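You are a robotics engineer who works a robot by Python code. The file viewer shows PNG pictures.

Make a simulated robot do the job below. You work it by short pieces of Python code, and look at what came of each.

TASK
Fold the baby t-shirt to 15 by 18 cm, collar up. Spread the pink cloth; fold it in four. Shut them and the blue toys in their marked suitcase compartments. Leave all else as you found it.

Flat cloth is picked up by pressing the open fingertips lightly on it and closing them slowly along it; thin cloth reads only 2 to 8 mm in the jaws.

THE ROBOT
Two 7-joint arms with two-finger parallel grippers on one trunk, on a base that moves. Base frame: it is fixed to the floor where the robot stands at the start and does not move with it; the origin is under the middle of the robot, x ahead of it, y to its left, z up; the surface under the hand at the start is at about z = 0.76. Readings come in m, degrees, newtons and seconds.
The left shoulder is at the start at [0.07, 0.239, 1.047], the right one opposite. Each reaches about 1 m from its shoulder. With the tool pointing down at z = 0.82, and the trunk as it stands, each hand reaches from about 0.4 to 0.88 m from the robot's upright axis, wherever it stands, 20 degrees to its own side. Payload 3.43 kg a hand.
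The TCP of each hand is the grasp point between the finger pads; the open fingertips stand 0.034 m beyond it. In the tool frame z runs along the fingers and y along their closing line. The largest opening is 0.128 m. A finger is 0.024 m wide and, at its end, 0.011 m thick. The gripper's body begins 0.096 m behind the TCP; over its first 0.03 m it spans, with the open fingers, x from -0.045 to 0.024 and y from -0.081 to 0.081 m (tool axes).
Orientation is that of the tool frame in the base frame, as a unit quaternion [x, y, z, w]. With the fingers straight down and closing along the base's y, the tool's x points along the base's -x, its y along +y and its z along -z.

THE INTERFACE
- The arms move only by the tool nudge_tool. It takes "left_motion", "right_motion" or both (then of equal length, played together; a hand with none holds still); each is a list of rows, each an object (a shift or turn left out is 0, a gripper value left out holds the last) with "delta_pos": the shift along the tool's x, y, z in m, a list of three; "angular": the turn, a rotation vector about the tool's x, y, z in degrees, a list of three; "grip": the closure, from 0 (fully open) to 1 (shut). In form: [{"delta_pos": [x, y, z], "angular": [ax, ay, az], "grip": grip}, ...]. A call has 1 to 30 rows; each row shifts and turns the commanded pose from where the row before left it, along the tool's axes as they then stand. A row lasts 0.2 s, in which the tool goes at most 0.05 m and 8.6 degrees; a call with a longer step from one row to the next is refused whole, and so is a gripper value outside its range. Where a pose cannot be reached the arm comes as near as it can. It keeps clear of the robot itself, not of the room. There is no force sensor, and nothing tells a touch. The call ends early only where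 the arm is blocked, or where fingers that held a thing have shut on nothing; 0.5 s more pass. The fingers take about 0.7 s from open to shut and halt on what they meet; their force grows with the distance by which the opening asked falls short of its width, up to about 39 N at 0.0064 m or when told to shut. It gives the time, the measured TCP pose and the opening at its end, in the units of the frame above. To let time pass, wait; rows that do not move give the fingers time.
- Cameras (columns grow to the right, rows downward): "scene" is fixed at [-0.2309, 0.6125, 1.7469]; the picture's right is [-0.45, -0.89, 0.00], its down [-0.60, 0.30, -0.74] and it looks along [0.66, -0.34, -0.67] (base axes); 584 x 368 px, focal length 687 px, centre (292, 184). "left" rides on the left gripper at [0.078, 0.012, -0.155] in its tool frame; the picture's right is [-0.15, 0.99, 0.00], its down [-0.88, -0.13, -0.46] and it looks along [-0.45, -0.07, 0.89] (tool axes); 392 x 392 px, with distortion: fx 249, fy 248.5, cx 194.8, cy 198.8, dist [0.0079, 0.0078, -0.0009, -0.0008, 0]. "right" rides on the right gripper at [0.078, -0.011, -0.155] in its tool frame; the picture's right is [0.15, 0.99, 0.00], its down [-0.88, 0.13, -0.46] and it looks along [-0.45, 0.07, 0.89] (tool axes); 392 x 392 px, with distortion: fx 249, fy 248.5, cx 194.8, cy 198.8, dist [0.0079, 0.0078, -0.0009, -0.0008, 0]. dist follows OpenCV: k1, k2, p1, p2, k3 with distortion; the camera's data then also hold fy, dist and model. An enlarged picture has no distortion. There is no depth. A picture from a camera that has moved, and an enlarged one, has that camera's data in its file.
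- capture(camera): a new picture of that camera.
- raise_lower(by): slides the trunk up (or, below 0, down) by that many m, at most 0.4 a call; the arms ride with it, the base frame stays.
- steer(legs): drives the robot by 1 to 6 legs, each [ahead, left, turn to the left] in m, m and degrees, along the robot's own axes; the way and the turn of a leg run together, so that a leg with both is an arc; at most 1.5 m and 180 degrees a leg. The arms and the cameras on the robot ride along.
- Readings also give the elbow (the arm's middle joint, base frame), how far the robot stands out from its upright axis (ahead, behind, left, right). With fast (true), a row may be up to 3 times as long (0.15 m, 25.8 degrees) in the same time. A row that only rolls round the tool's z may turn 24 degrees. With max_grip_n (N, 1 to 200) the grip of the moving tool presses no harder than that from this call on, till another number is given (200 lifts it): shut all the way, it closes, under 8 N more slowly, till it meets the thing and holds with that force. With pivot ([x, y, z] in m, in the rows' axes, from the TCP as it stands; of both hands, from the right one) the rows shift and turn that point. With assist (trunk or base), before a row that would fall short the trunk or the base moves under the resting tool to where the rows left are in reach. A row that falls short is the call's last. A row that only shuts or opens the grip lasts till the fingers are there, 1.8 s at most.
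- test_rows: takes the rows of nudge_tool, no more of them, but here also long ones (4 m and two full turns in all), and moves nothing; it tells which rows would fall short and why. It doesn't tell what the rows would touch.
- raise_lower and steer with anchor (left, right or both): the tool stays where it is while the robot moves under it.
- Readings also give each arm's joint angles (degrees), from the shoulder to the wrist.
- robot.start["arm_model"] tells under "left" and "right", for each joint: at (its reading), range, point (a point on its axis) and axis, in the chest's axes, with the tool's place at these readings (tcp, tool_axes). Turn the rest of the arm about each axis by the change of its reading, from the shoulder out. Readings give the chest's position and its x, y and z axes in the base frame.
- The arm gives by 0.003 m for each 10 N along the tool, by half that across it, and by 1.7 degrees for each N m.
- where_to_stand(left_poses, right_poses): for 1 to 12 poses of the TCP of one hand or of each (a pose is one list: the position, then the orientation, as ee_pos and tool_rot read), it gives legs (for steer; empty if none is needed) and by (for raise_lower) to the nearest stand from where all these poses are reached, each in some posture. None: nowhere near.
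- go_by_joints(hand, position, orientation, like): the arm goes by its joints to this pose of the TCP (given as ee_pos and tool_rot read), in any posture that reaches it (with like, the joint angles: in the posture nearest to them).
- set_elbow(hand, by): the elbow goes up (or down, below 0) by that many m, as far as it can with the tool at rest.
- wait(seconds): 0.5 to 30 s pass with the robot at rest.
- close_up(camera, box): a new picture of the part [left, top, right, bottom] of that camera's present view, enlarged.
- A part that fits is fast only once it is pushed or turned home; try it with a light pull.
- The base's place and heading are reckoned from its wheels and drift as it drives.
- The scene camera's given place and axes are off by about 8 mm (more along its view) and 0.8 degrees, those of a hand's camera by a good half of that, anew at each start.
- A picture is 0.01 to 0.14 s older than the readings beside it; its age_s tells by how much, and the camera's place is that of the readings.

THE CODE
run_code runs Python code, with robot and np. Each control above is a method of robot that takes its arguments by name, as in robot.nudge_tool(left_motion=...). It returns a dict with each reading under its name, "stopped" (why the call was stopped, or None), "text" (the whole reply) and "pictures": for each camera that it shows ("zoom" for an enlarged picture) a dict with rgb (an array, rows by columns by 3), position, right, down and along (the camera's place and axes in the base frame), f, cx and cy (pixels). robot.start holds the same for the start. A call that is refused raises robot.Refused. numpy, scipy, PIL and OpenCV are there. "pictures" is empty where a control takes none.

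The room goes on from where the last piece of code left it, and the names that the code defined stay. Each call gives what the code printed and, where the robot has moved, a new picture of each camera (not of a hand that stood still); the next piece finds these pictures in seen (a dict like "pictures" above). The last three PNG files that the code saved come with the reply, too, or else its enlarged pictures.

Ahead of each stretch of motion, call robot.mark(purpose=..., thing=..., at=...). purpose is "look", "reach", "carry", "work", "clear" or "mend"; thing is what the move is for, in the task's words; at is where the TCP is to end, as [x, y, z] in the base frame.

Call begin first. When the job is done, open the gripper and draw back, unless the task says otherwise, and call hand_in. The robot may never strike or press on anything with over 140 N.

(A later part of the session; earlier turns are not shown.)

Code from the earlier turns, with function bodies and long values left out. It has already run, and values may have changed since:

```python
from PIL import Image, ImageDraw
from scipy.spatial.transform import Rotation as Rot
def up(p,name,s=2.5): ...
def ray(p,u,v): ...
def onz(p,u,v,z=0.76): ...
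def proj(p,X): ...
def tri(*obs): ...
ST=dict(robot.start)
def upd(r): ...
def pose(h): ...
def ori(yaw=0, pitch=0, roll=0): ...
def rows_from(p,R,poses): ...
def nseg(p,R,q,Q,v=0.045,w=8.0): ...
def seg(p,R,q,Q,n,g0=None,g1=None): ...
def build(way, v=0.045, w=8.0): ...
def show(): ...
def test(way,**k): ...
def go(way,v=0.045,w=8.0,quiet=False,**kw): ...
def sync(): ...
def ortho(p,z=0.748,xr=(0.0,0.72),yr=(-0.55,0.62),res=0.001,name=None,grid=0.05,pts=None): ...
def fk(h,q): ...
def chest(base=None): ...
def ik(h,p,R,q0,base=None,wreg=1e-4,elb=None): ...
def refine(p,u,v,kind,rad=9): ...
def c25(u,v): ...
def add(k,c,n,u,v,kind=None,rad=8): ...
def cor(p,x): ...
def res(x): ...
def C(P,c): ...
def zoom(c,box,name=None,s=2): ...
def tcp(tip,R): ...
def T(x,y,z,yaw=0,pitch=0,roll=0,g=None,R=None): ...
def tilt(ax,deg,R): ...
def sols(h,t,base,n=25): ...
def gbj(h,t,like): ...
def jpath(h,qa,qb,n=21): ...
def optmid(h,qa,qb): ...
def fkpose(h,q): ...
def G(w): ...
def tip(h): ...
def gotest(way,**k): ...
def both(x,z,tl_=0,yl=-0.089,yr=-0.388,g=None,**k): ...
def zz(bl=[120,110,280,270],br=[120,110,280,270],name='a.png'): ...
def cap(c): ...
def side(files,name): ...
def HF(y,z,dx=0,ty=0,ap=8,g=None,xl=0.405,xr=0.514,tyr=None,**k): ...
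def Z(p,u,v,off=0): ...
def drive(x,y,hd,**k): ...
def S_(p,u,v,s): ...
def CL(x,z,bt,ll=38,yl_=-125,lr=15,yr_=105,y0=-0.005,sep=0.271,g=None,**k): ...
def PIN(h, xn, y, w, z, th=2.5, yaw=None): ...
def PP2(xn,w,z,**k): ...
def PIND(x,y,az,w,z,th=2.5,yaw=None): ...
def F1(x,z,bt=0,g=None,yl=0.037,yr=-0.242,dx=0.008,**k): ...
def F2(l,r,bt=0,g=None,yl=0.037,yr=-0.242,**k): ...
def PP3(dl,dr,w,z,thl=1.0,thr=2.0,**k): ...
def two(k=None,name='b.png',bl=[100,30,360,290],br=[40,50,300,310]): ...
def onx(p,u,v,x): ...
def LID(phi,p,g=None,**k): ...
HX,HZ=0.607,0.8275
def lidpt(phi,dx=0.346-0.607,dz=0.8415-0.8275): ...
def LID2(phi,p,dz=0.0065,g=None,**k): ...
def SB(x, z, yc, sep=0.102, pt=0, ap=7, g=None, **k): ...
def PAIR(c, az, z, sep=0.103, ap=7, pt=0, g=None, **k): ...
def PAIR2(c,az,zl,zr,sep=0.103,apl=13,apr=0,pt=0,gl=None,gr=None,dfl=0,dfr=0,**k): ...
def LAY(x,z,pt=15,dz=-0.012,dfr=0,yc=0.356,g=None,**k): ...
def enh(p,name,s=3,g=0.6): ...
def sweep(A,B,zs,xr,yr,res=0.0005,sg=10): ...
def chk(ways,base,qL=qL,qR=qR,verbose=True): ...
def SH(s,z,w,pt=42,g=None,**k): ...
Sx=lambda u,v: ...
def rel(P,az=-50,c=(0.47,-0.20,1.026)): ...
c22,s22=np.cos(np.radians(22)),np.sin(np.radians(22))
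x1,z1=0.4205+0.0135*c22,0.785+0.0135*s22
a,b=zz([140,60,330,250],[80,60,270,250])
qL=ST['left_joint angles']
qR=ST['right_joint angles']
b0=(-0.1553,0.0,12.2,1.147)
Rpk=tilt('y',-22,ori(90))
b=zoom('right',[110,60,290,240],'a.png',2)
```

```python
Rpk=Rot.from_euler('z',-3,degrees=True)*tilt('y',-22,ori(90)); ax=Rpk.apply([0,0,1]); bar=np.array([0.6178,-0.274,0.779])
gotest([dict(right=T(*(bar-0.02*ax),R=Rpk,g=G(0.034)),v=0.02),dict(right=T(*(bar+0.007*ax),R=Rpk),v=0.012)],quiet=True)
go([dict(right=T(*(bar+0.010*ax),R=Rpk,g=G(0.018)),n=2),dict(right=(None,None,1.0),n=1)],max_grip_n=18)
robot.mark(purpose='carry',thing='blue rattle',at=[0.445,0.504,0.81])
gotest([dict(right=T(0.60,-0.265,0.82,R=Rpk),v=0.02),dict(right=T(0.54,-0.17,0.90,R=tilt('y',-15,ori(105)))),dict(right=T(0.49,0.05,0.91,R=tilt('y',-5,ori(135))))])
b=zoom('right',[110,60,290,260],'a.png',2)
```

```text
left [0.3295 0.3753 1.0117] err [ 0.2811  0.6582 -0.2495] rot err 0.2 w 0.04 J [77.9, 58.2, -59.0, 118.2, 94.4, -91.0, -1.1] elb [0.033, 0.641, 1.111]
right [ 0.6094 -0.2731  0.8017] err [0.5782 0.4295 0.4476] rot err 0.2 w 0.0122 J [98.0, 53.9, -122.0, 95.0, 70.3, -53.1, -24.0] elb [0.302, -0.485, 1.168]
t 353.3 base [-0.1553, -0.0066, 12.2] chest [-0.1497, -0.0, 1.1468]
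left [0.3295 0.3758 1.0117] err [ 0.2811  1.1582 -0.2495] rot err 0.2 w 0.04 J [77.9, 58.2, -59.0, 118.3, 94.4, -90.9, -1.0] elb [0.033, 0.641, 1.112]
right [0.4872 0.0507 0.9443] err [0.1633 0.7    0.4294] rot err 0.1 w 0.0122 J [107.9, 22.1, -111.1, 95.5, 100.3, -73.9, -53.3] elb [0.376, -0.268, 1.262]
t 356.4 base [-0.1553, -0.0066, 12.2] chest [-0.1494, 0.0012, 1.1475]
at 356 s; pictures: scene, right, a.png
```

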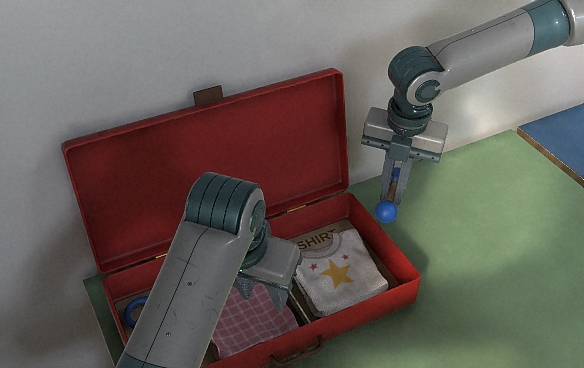

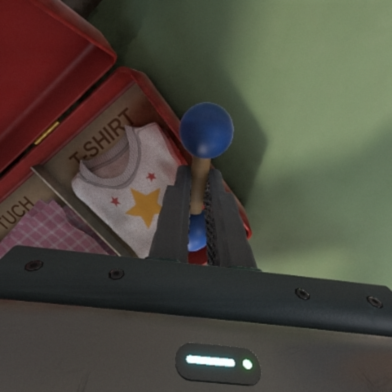

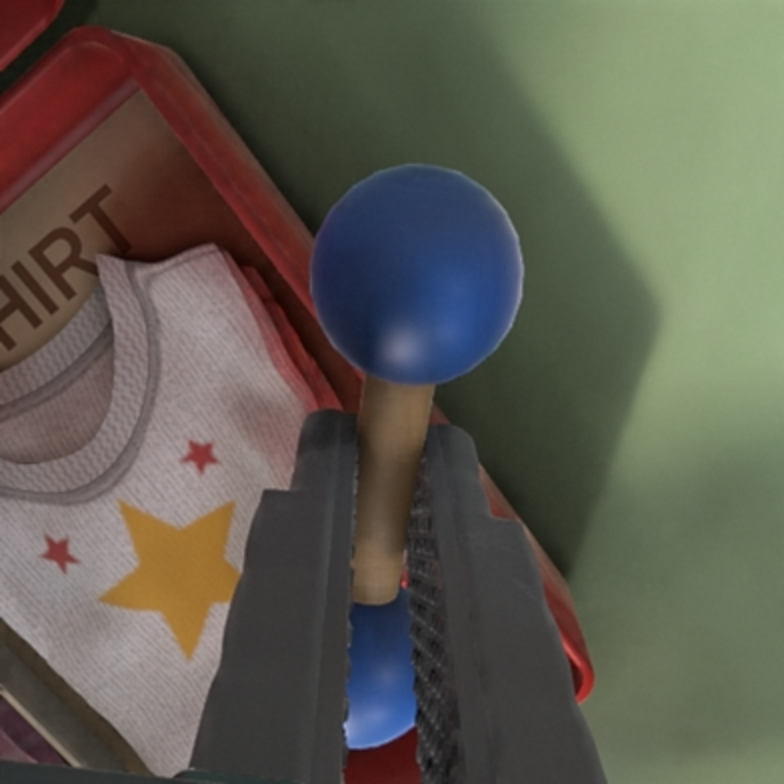

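```python
drive(-0.158,0.0,30); print(tip('left'),tip('right'))
Rpl=tilt('x',18,ori(180)); print(Rpl.apply([0,0,1]))
gotest([dict(right=T(0.443,0.42,0.89,R=tilt('x',12,ori(172)))),dict(right=T(0.443,0.497,0.845,R=Rpl),v=0.03)])
r=cap('right'); b=zoom('right',[90,30,330,310],'a.png',2)
ortho(r,0.767,(0.36,0.62),(0.42,0.58),0.0004,'o1.png',0.02)
l=cap('left'); ortho(l,0.767,(0.36,0.62),(0.42,0.58),0.0004,'o2.png',0.02); side(['o1.png','o2.png'],'o.png')
```

```text
[0.1971 0.5071 0.9795] [0.4393 0.253  0.91  ]
[ 0.      0.309  -0.9511]
left [0.1872 0.5127 1.0115] err [ 0.2 -0.3  0.1] rot err 0.0 w 0.04 J [78.0, 58.2, -59.0, 118.4, 94.4, -91.0, -0.9] elb [-0.176, 0.674, 1.112]
right [0.443  0.4866 0.8769] err [ 0.      0.1066 -0.4359] rot err 0.1 w 0.0122 J [91.3, -1.1, -101.5, 53.9, 99.8, -63.4, -96.4] elb [0.374, 0.081, 1.151]
t 360.9 base [-0.1582, 0.003, 30.1] chest [-0.1535, 0.0097, 1.147]
at 361 s; pictures: scene, right, left, a.png, o.png
```

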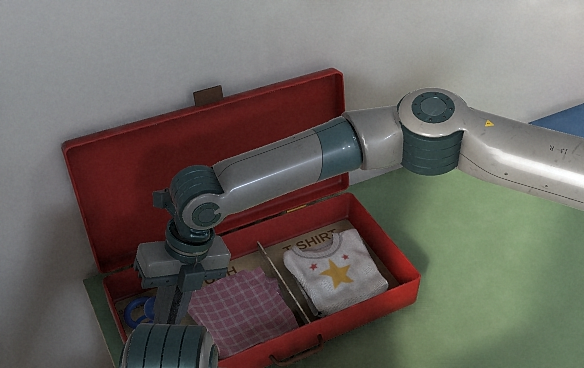

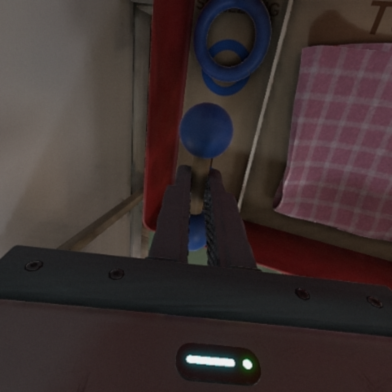

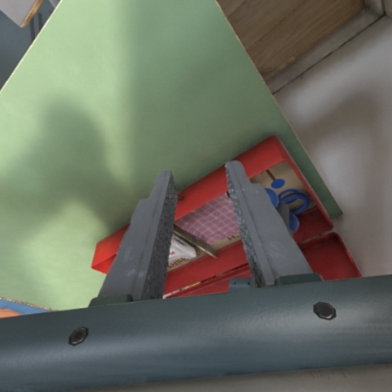

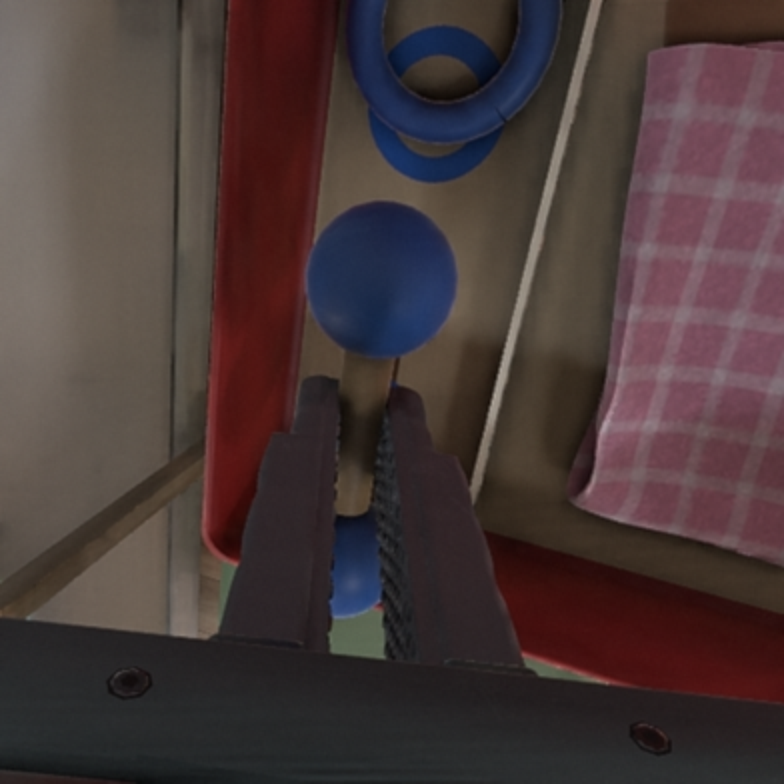

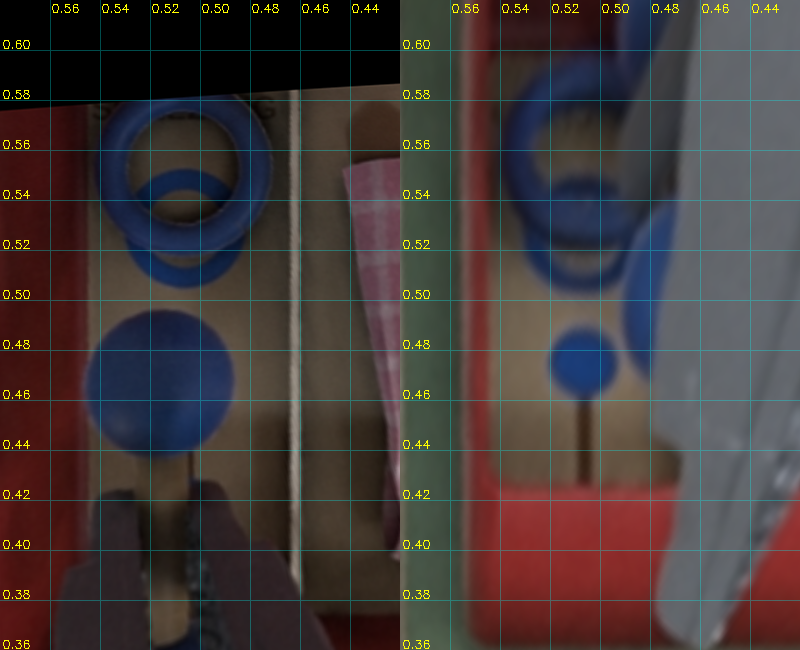

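```python
ax=Rpl.apply([0,0,1]); bar=np.array([0.4445,0.505,0.7858])
gotest([dict(right=T(*(bar+0.010*ax+[0,0,0.014]),R=Rpl),v=0.02),dict(right=T(*(bar+0.010*ax),R=Rpl),v=0.007)])
robot.mark(purpose='clear',thing='blue rattle',at=[0.44,0.3,0.94])
go([dict(right=(None,None,G(0.026)),n=1)],quiet=True)
gotest([dict(right=T(*(bar-0.03*ax),R=Rpl),v=0.015),dict(right=T(0.44,0.46,0.87,R=tilt('x',12,ori(175))),v=0.03)])
b=zoom('right',[60,10,380,290],'a.png',2)
```

```text
left [0.187  0.513  1.0114] err [0. 0. 0.] rot err 0.0 w 0.04 J [77.9, 58.2, -59.0, 118.4, 94.3, -90.9, -0.9] elb [-0.176, 0.674, 1.113]
right [0.4452 0.4981 0.8084] err [ 0.7     0.5164 -0.2254] rot err 0.3 w 0.0122 J [85.1, -4.7, -102.6, 45.6, 98.6, -60.0, -101.2] elb [0.355, 0.102, 1.105]
t 362.8 base [-0.1582, 0.003, 30.1] chest [-0.1536, 0.0099, 1.1482]
left [0.1871 0.5131 1.0113] err [ 0.1  0.1 -0.1] rot err 0.0 w 0.04 J [77.4, 58.3, -59.2, 118.5, 93.9, -90.5, -1.0] elb [-0.177, 0.674, 1.1149]
right [0.4403 0.4514 0.9032] err [ 0.3   -1.531 -0.057] rot err 0.3 w 0.0263 J [94.3, 1.3, -102.0, 58.9, 100.3, -69.8, -88.7] elb [0.383, 0.066, 1.178]
t 365.9 base [-0.1582, 0.003, 30.1] chest [-0.1535, 0.0098, 1.1525]
at 366 s; pictures: scene, right, a.png
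```

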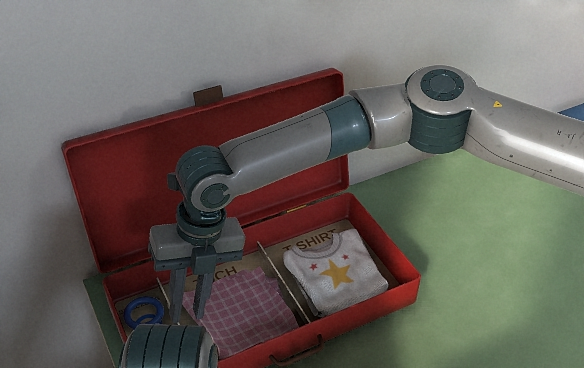

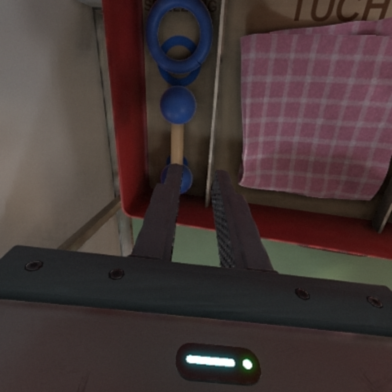

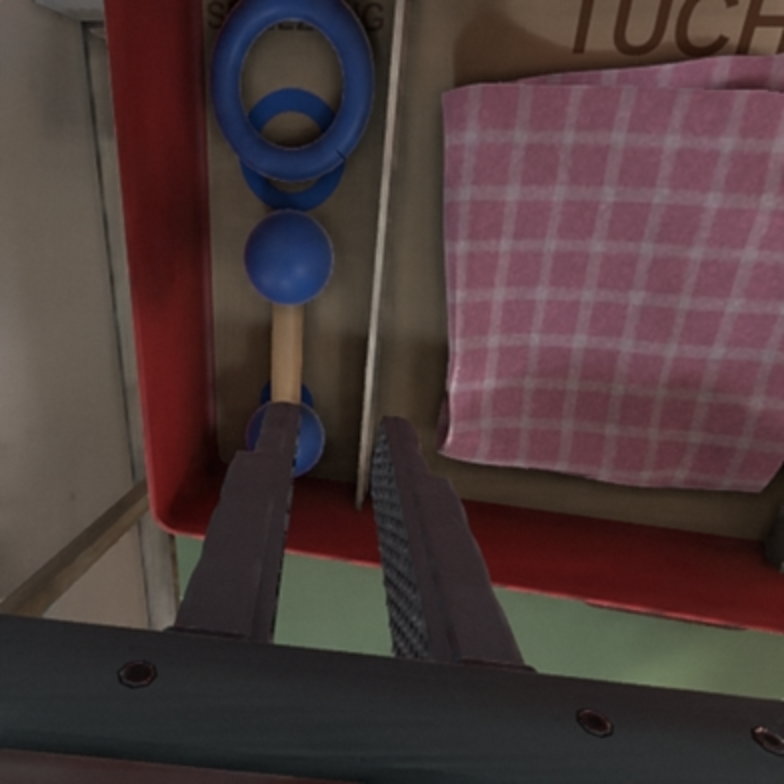

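```python
b=zoom('right',[225,0,392,210]); r=cap('right')
s=zoom('scene',[180,215,400,368],'z1.png',2)
ortho(r,0.773,(0.37,0.60),(0.24,0.47),0.0004,'o1.png',0.02); ortho(s,0.773,(0.37,0.60),(0.24,0.47),0.0004,'o2.png',0.02); side(['o1.png','o2.png'],'o.png')
print(r['position'])
```

```text
[0.5197 0.4234 1.0613]
at 366 s; pictures: z1.png, o.png
```

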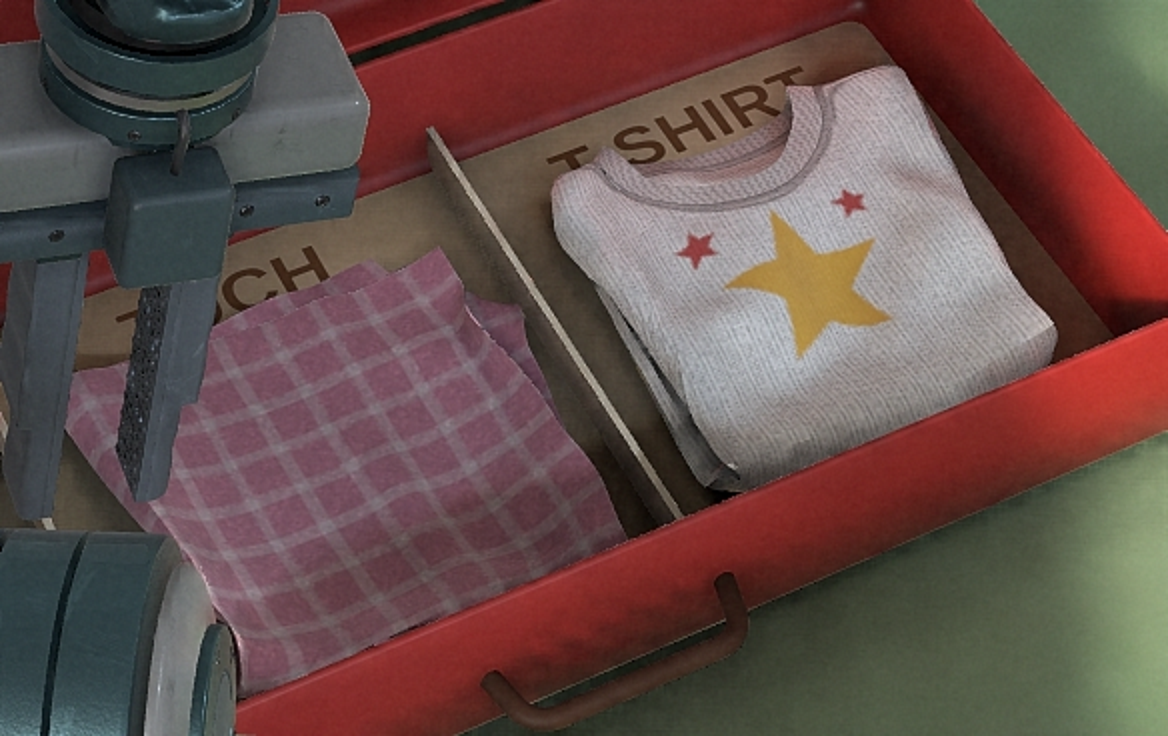

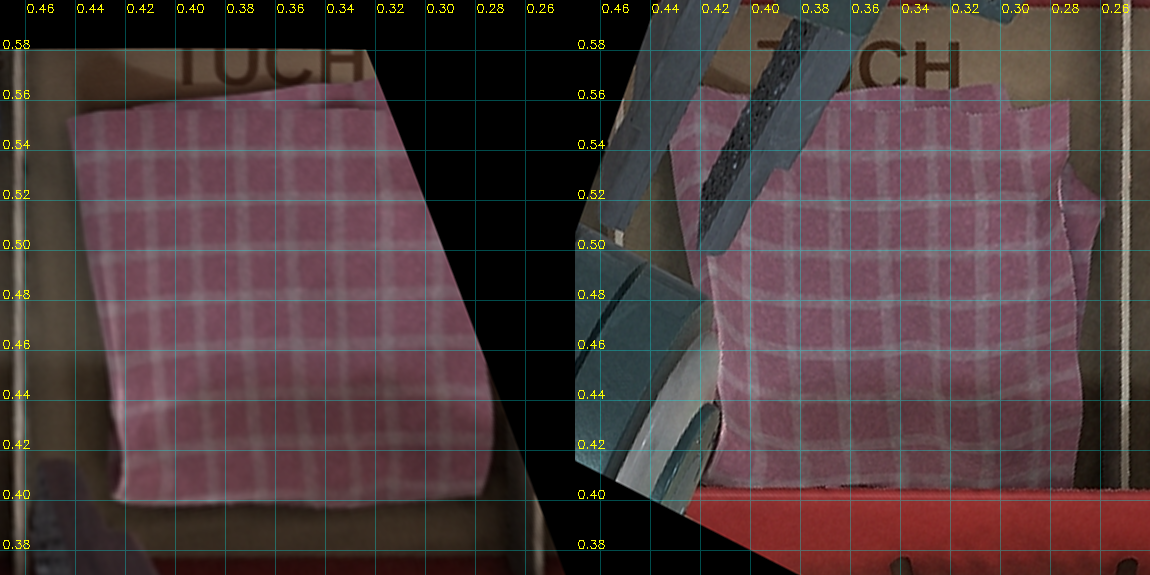

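```python
robot.mark(purpose='reach',thing='suitcase lid',at=[0.655,0.302,1.11])
R44=ori(0,44); ax=R44.apply([0,0,1]); tp=np.array([0.68,0.302,1.087])
way=[dict(right=T(0.42,0.22,0.92,R=ori(140)),left=T(0.25,0.49,1.02,-22,26,g=G(0.06))),
     dict(right=T(0.39,0.0,0.93,R=ori(110)),left=T(0.42,0.40,1.09,-10,36,g=G(0.08))),
     dict(right=T(0.36,-0.12,0.93,R=ori(90)),left=T(*(tp-0.06*ax),0,44))]
gotest(way)
a=zoom('left',[110,90,290,270],'a.png',2); s=zoom('scene',[170,60,250,130],'z1.png',2)
```

```text
left [0.6157 0.3003 1.1545] err [ 0.9979 -1.7    -0.1179] rot err 0.1 w 0.0799 J [94.6, 0.7, -66.5, 63.4, 60.6, -74.8, 30.6] elb [0.166, 0.439, 1.199]
right [ 0.3605 -0.1225  0.9632] err [ 0.5 -2.5 -0.8] rot err 0.3 w 0.0263 J [122.2, 75.9, -116.3, 139.2, 98.6, -87.5, 1.1] elb [0.331, -0.461, 1.211]
t 370.6 base [-0.1582, 0.003, 30.1] chest [-0.1521, 0.006, 1.1517]
at 371 s; pictures: scene, right, left, a.png, z1.png
```

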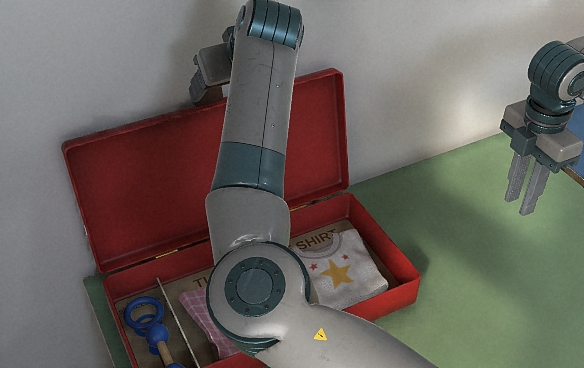

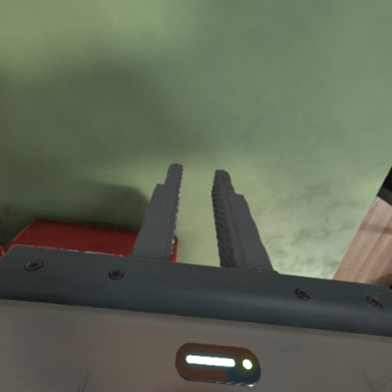

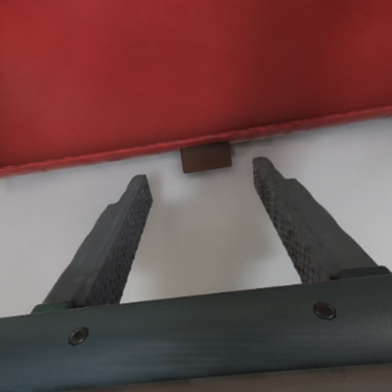

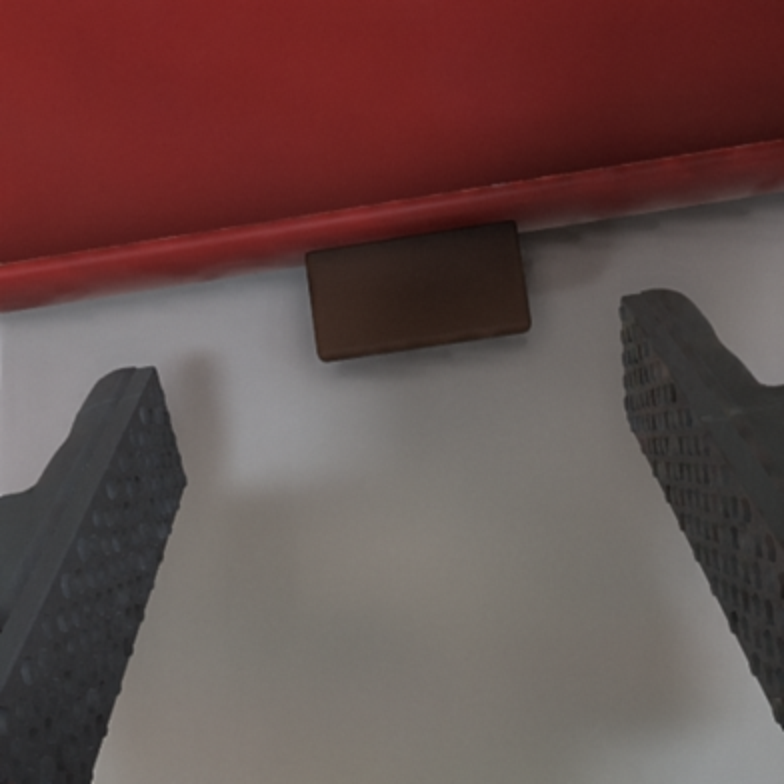

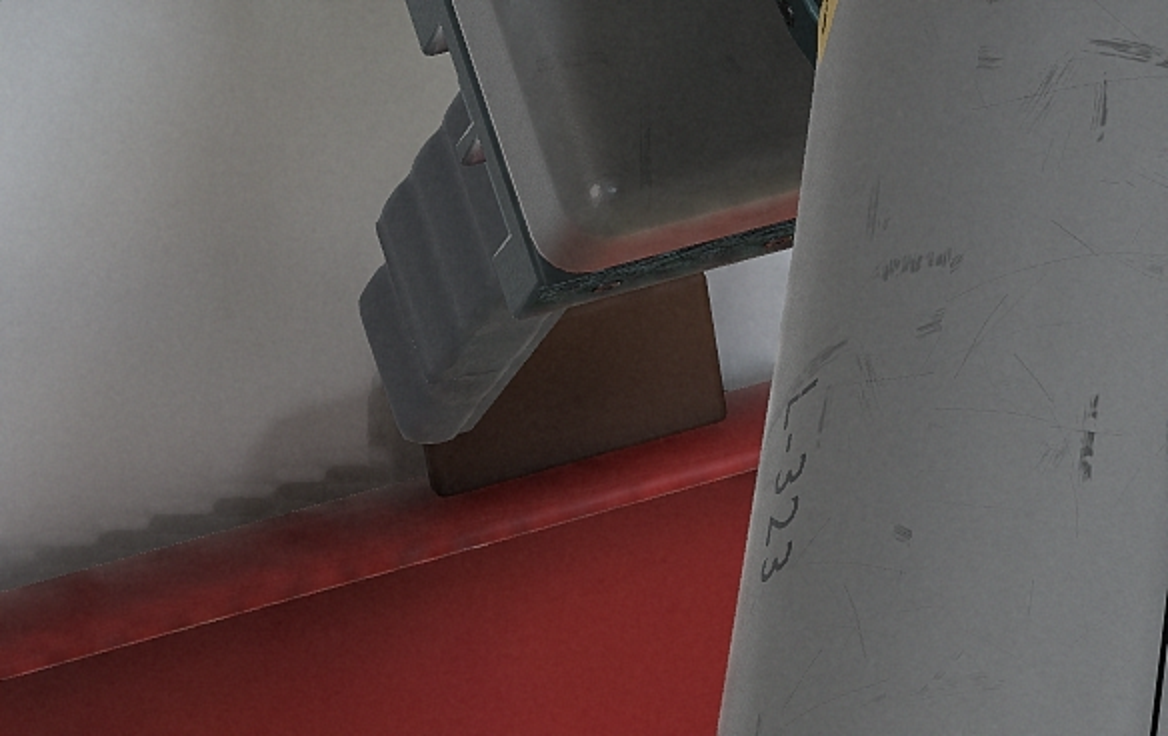

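```python
A=lambda u,v:(a,(u+.5)/2-.5,(v+.5)/2-.5); Sx=lambda u,v:(s,(u+.5)/2-.5,(v+.5)/2-.5)
print('root +y',tri(A(516,222),Sx(437,496))); print('root -y',tri(A(306,254),Sx(726,420))); print('top -y',tri(A(320,362),Sx(706,272)))
for x in (0.675,0.68,0.685): print(x,onx(*A(516,222),x),onx(*A(306,254),x),onx(*A(532,330),x+0.006),onx(*A(320,362),x+0.006))
```

```text
root +y (array([0.6641, 0.3284, 1.0858]), [0.0003, 0.0003])
root -y (array([0.6508, 0.2851, 1.094 ]), [0.0009, 0.0009])
top -y (array([0.6611, 0.2836, 1.1136]), [0.002, 0.002])
0.675 [0.675  0.3296 1.079 ] [0.675  0.2827 1.0788] [0.681  0.3297 1.1026] [0.681  0.2826 1.1027]
0.68 [0.68   0.3302 1.0761] [0.68   0.2821 1.0759] [0.686  0.3302 1.1002] [0.686  0.282  1.1004]
0.685 [0.685  0.3307 1.0731] [0.685  0.2815 1.0729] [0.691  0.3307 1.0979] [0.691  0.2815 1.0981]
at 371 s; pictures: none, as the robot has not moved
```

```python
def LC(phi,p,g=None,dx=0,dz=0,**k):
    a_=np.radians(phi); ux,uz=-0.271,0.012
    x=0.610+ux*np.cos(a_)+uz*np.sin(a_); z=0.830-ux*np.sin(a_)+uz*np.cos(a_)
    return dict(left=T(x+0.005*np.sin(np.radians(p))+dx,0.3072,z-0.005*np.cos(np.radians(p))+dz,0,p,g=g),**k)
print(LC(104,44)['left'][0]+0.034*ax)
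test([LC(104,44)]+[LC(ph,44+8*max(0,(40-ph))/40) for ph in range(96,-1,-8)])
gotest([LC(104,44,dx=-0.015,dz=0.015,g=G(0.07),v=0.025),LC(104,44,dx=-0.001,dz=0.001,v=0.01)])
go([dict(left=(None,None,1.0),n=1)],max_grip_n=18)
a=zoom('left',[110,90,290,270],'a.png',2)
```

```text
[0.6907 0.3072 1.0865]
15 rows: every row is in reach
left [0.6673 0.3054 1.1126] err [ 1.2407 -1.8     0.6921] rot err 0.1 w 0.0699 J [92.8, -6.1, -66.6, 47.0, 59.9, -67.3, 21.9] elb [0.187, 0.393, 1.186]
right [ 0.3608 -0.1224  0.9631] err [ 0.8 -2.4 -0.9] rot err 0.3 w 0.0263 J [122.2, 75.8, -116.3, 139.2, 98.6, -87.5, 1.1] elb [0.332, -0.46, 1.211]
t 372.3 base [-0.1582, 0.003, 30.1] chest [-0.1519, 0.0056, 1.1517]
left [0.6668 0.3064 1.1127] err [ 0.7407 -0.8     0.7921] rot err 0.1 w 0.05 J [92.7, -5.9, -66.5, 47.3, 59.8, -67.3, 22.0] elb [0.186, 0.395, 1.185]
right [ 0.3608 -0.1224  0.9631] err [ 0.8 -2.4 -0.9] rot err 0.3 w 0.0263 J [122.2, 75.8, -116.3, 139.2, 98.6, -87.5, 1.1] elb [0.331, -0.46, 1.211]
t 373.9 base [-0.1582, 0.003, 30.1] chest [-0.1519, 0.0057, 1.1517]
at 374 s; pictures: scene, left, a.png
```

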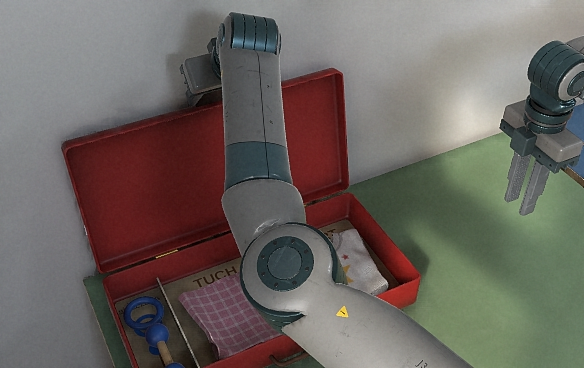

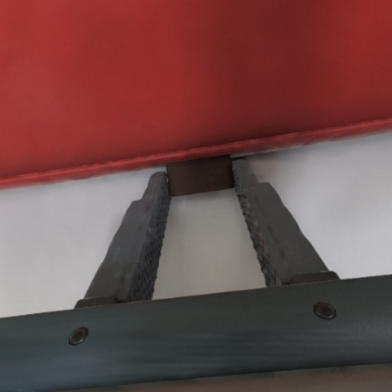

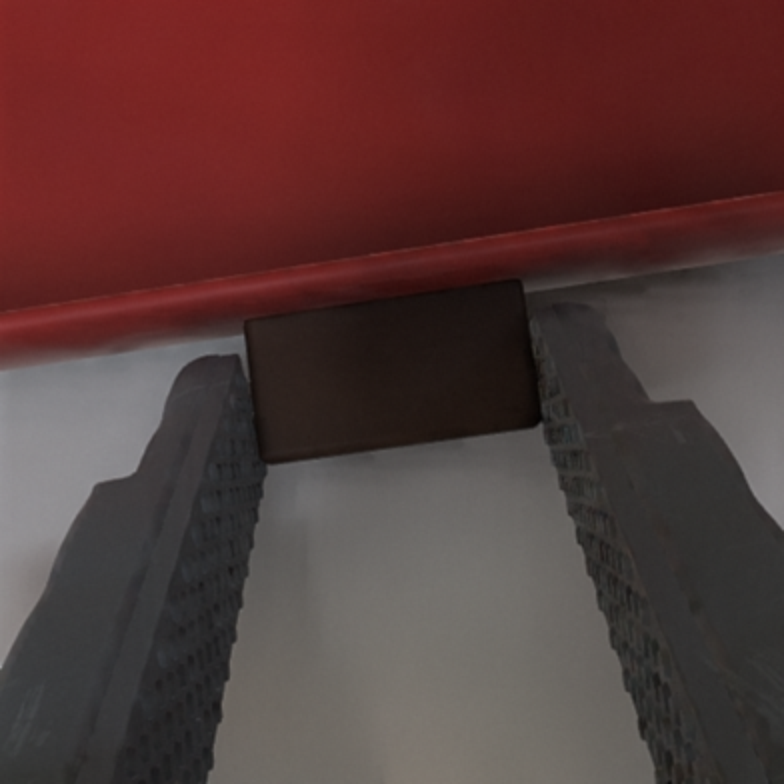

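```python
robot.mark(purpose='work',thing='suitcase lid',at=[0.318,0.306,0.86])
gotest([LC(ph,43) for ph in (101,97,92,86,80,74,68,62,56,50,45,41)])
a=zoom('left',[110,90,290,270],'a.png',2)
```

```text
left [0.3933 0.3062 1.0401] err [-0.2685 -1.      2.0422] rot err 0.1 w 0.05 J [81.1, 24.0, -68.8, 119.0, 53.3, -87.4, 57.9] elb [0.058, 0.575, 1.102]
right [ 0.3606 -0.1222  0.9632] err [ 0.6 -2.2 -0.8] rot err 0.4 w 0.0263 J [122.0, 75.9, -116.5, 139.0, 98.3, -87.3, 0.9] elb [0.331, -0.461, 1.211]
t 376.8 base [-0.1582, 0.003, 30.1] chest [-0.1531, 0.0064, 1.1528]
at 377 s; pictures: scene, left, a.png
```

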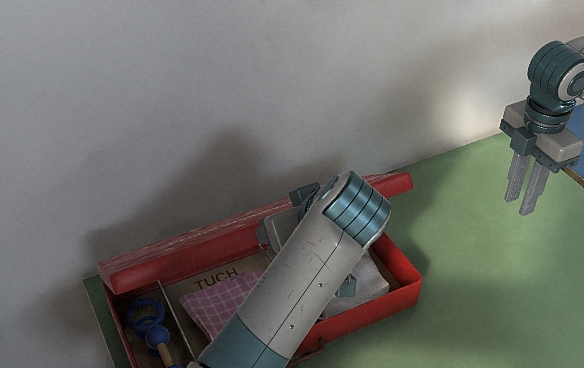

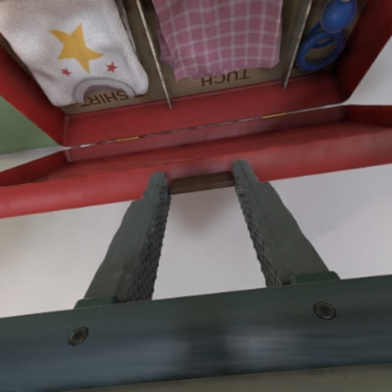

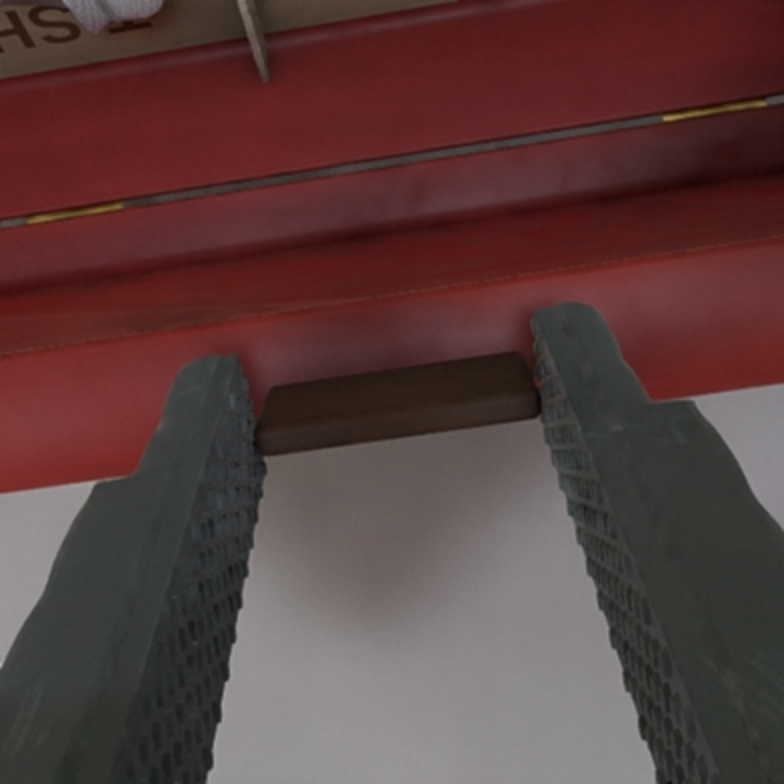

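```python
gotest([LC(36,44),LC(30,45),LC(24,46.5),LC(18,48),LC(13,49),LC(9,50),LC(6,51),LC(3.5,51.5),LC(2,52),LC(1,52),LC(0.3,52)])
a=zoom('left',[90,70,310,270],'a.png',2); s=zoom('scene',[300,180,440,350],'z1.png',2)
```

```text
left [0.3166 0.3059 0.8632] err [ 0.3858 -1.3     1.927 ] rot err 0.2 w 0.05 J [58.0, 34.0, -80.4, 132.7, 17.4, -76.9, 65.1] elb [-0.046, 0.592, 0.961]
right [ 0.3608 -0.1226  0.9631] err [ 0.8 -2.6 -0.9] rot err 0.4 w 0.0263 J [121.9, 75.9, -116.5, 139.0, 98.3, -87.3, 0.8] elb [0.331, -0.461, 1.211]
t 379.4 base [-0.1582, 0.003, 30.1] chest [-0.1534, 0.006, 1.153]
at 379 s; pictures: scene, left, a.png, z1.png
```

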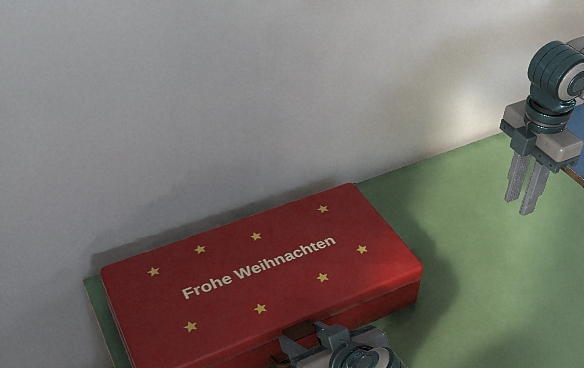

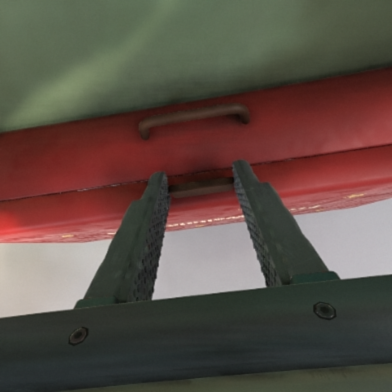

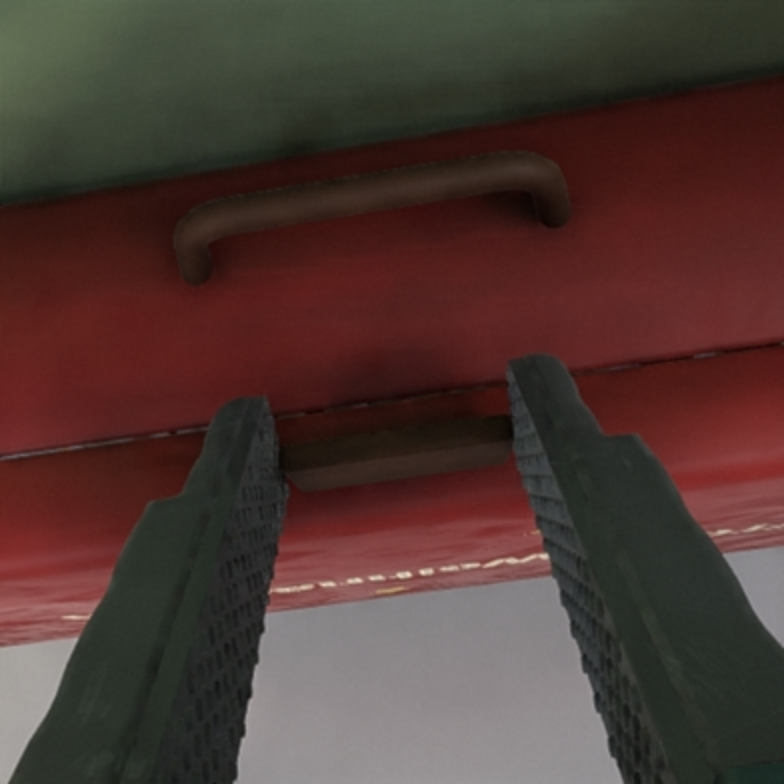

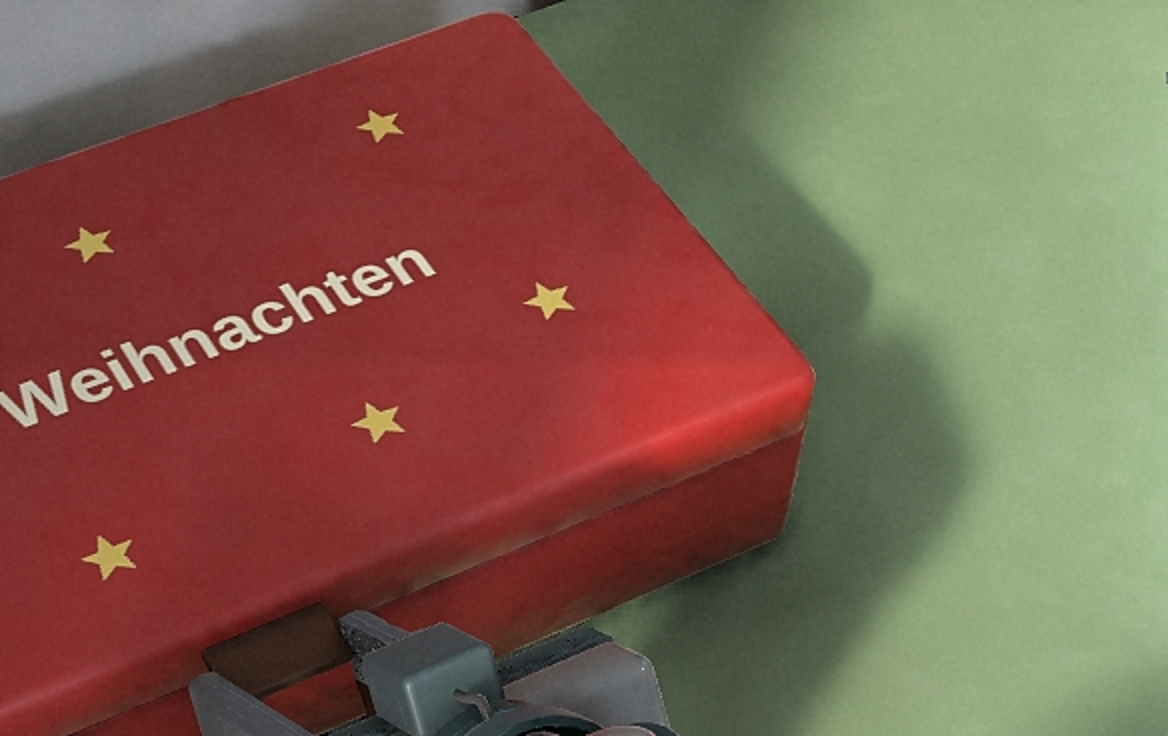

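```python
robot.mark(purpose='clear',thing='suitcase lid',at=[0.25,0.34,0.98])
go([dict(left=(None,None,G(0.075)),n=1)],quiet=True,max_grip_n=200)
gotest([dict(left=T(0.315,0.309,0.865,0,47,g=G(0.09)),right=(None,None,0.5),v=0.02),dict(left=T(0.27,0.35,0.95,0,25,g=0.0),right=(None,None,0.0))])
a=zoom('left',[20,20,372,300],'a.png',2)
p=cap('scene'); st=robot.start['pictures']['scene']['rgb']
Image.fromarray(np.hstack([st,p['rgb']])).resize((1752,552),Image.BICUBIC).save('cmp.png')
```

```text
left [0.2565 0.3493 0.9814] err [ 0.869  -0.7     0.5855] rot err 0.2 w 0.128 J [80.2, 35.8, -68.7, 131.0, 71.6, -94.8, 60.0] elb [-0.016, 0.625, 1.097]
right [ 0.3608 -0.1221  0.9633] err [ 0.8 -2.1 -0.7] rot err 0.4 w 0.128 J [122.8, 75.9, -116.3, 138.7, 99.3, -87.8, 1.0] elb [0.331, -0.461, 1.207]
t 382.0 base [-0.1582, 0.003, 30.1] chest [-0.1533, 0.0065, 1.1473]
at 382 s; pictures: scene, right, left, a.png, cmp.png
```

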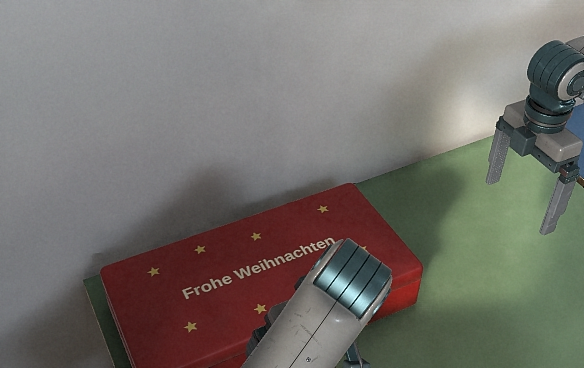

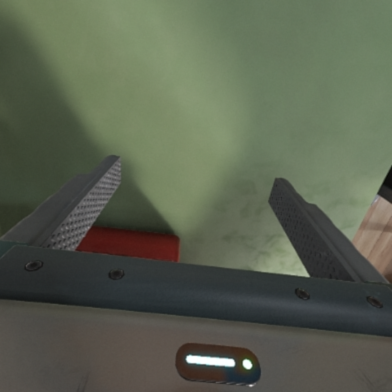

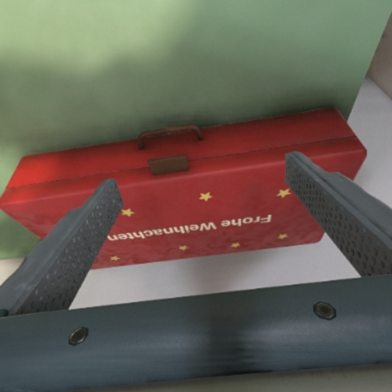

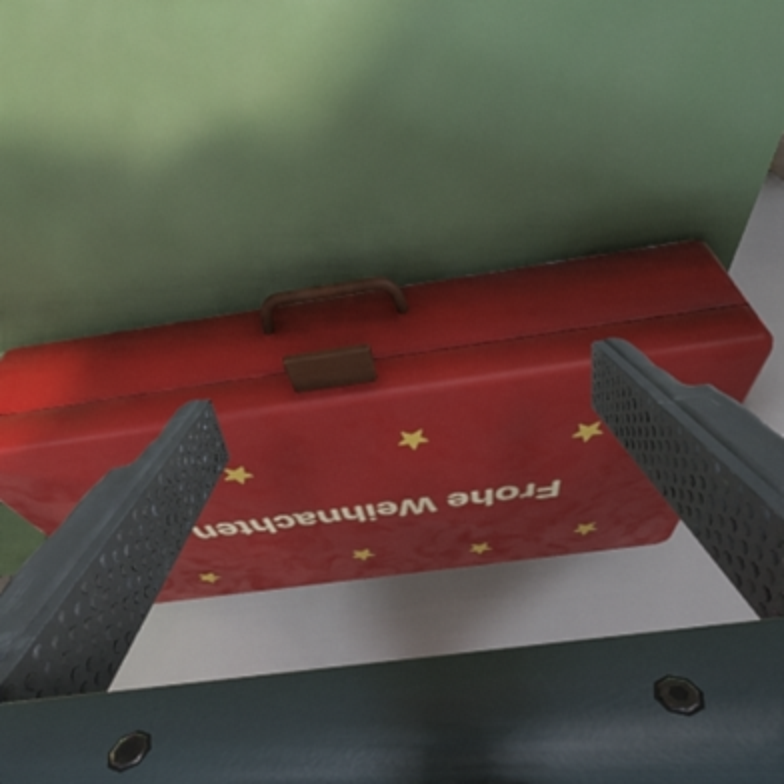

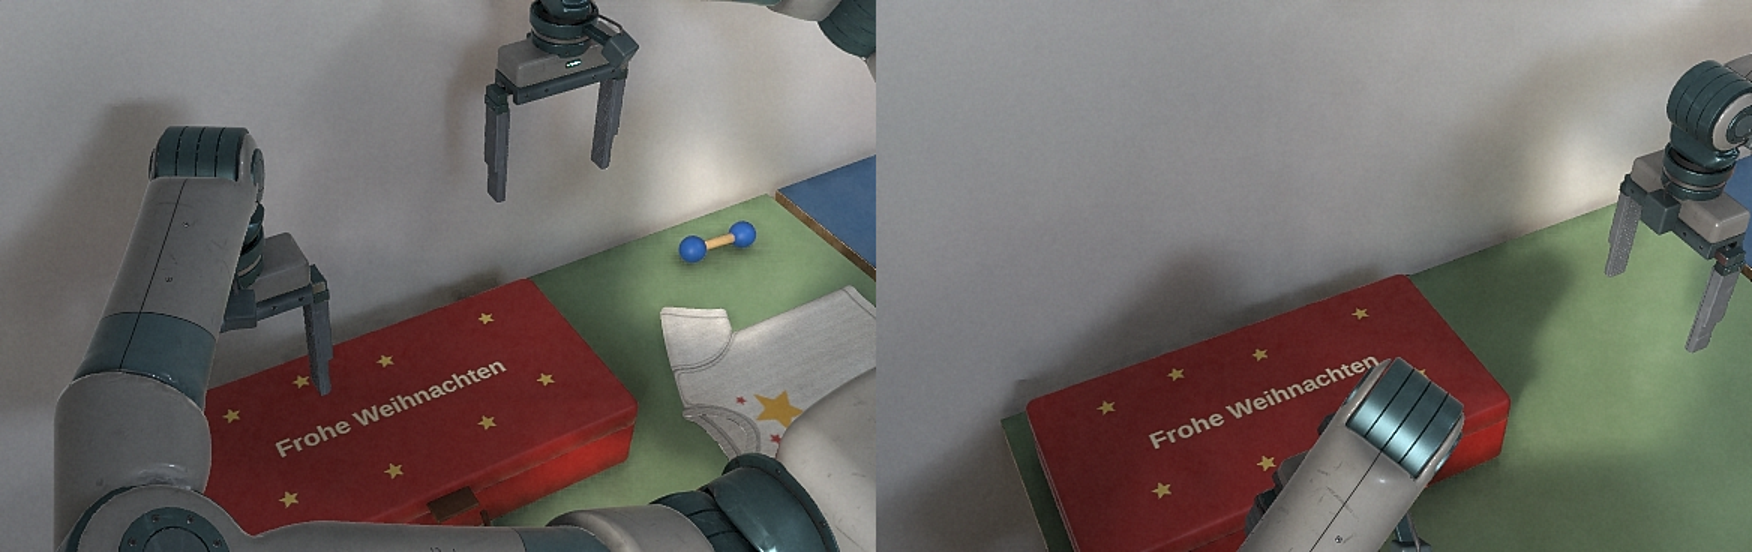

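Request:
hand_in()

```text
Handed in.
```

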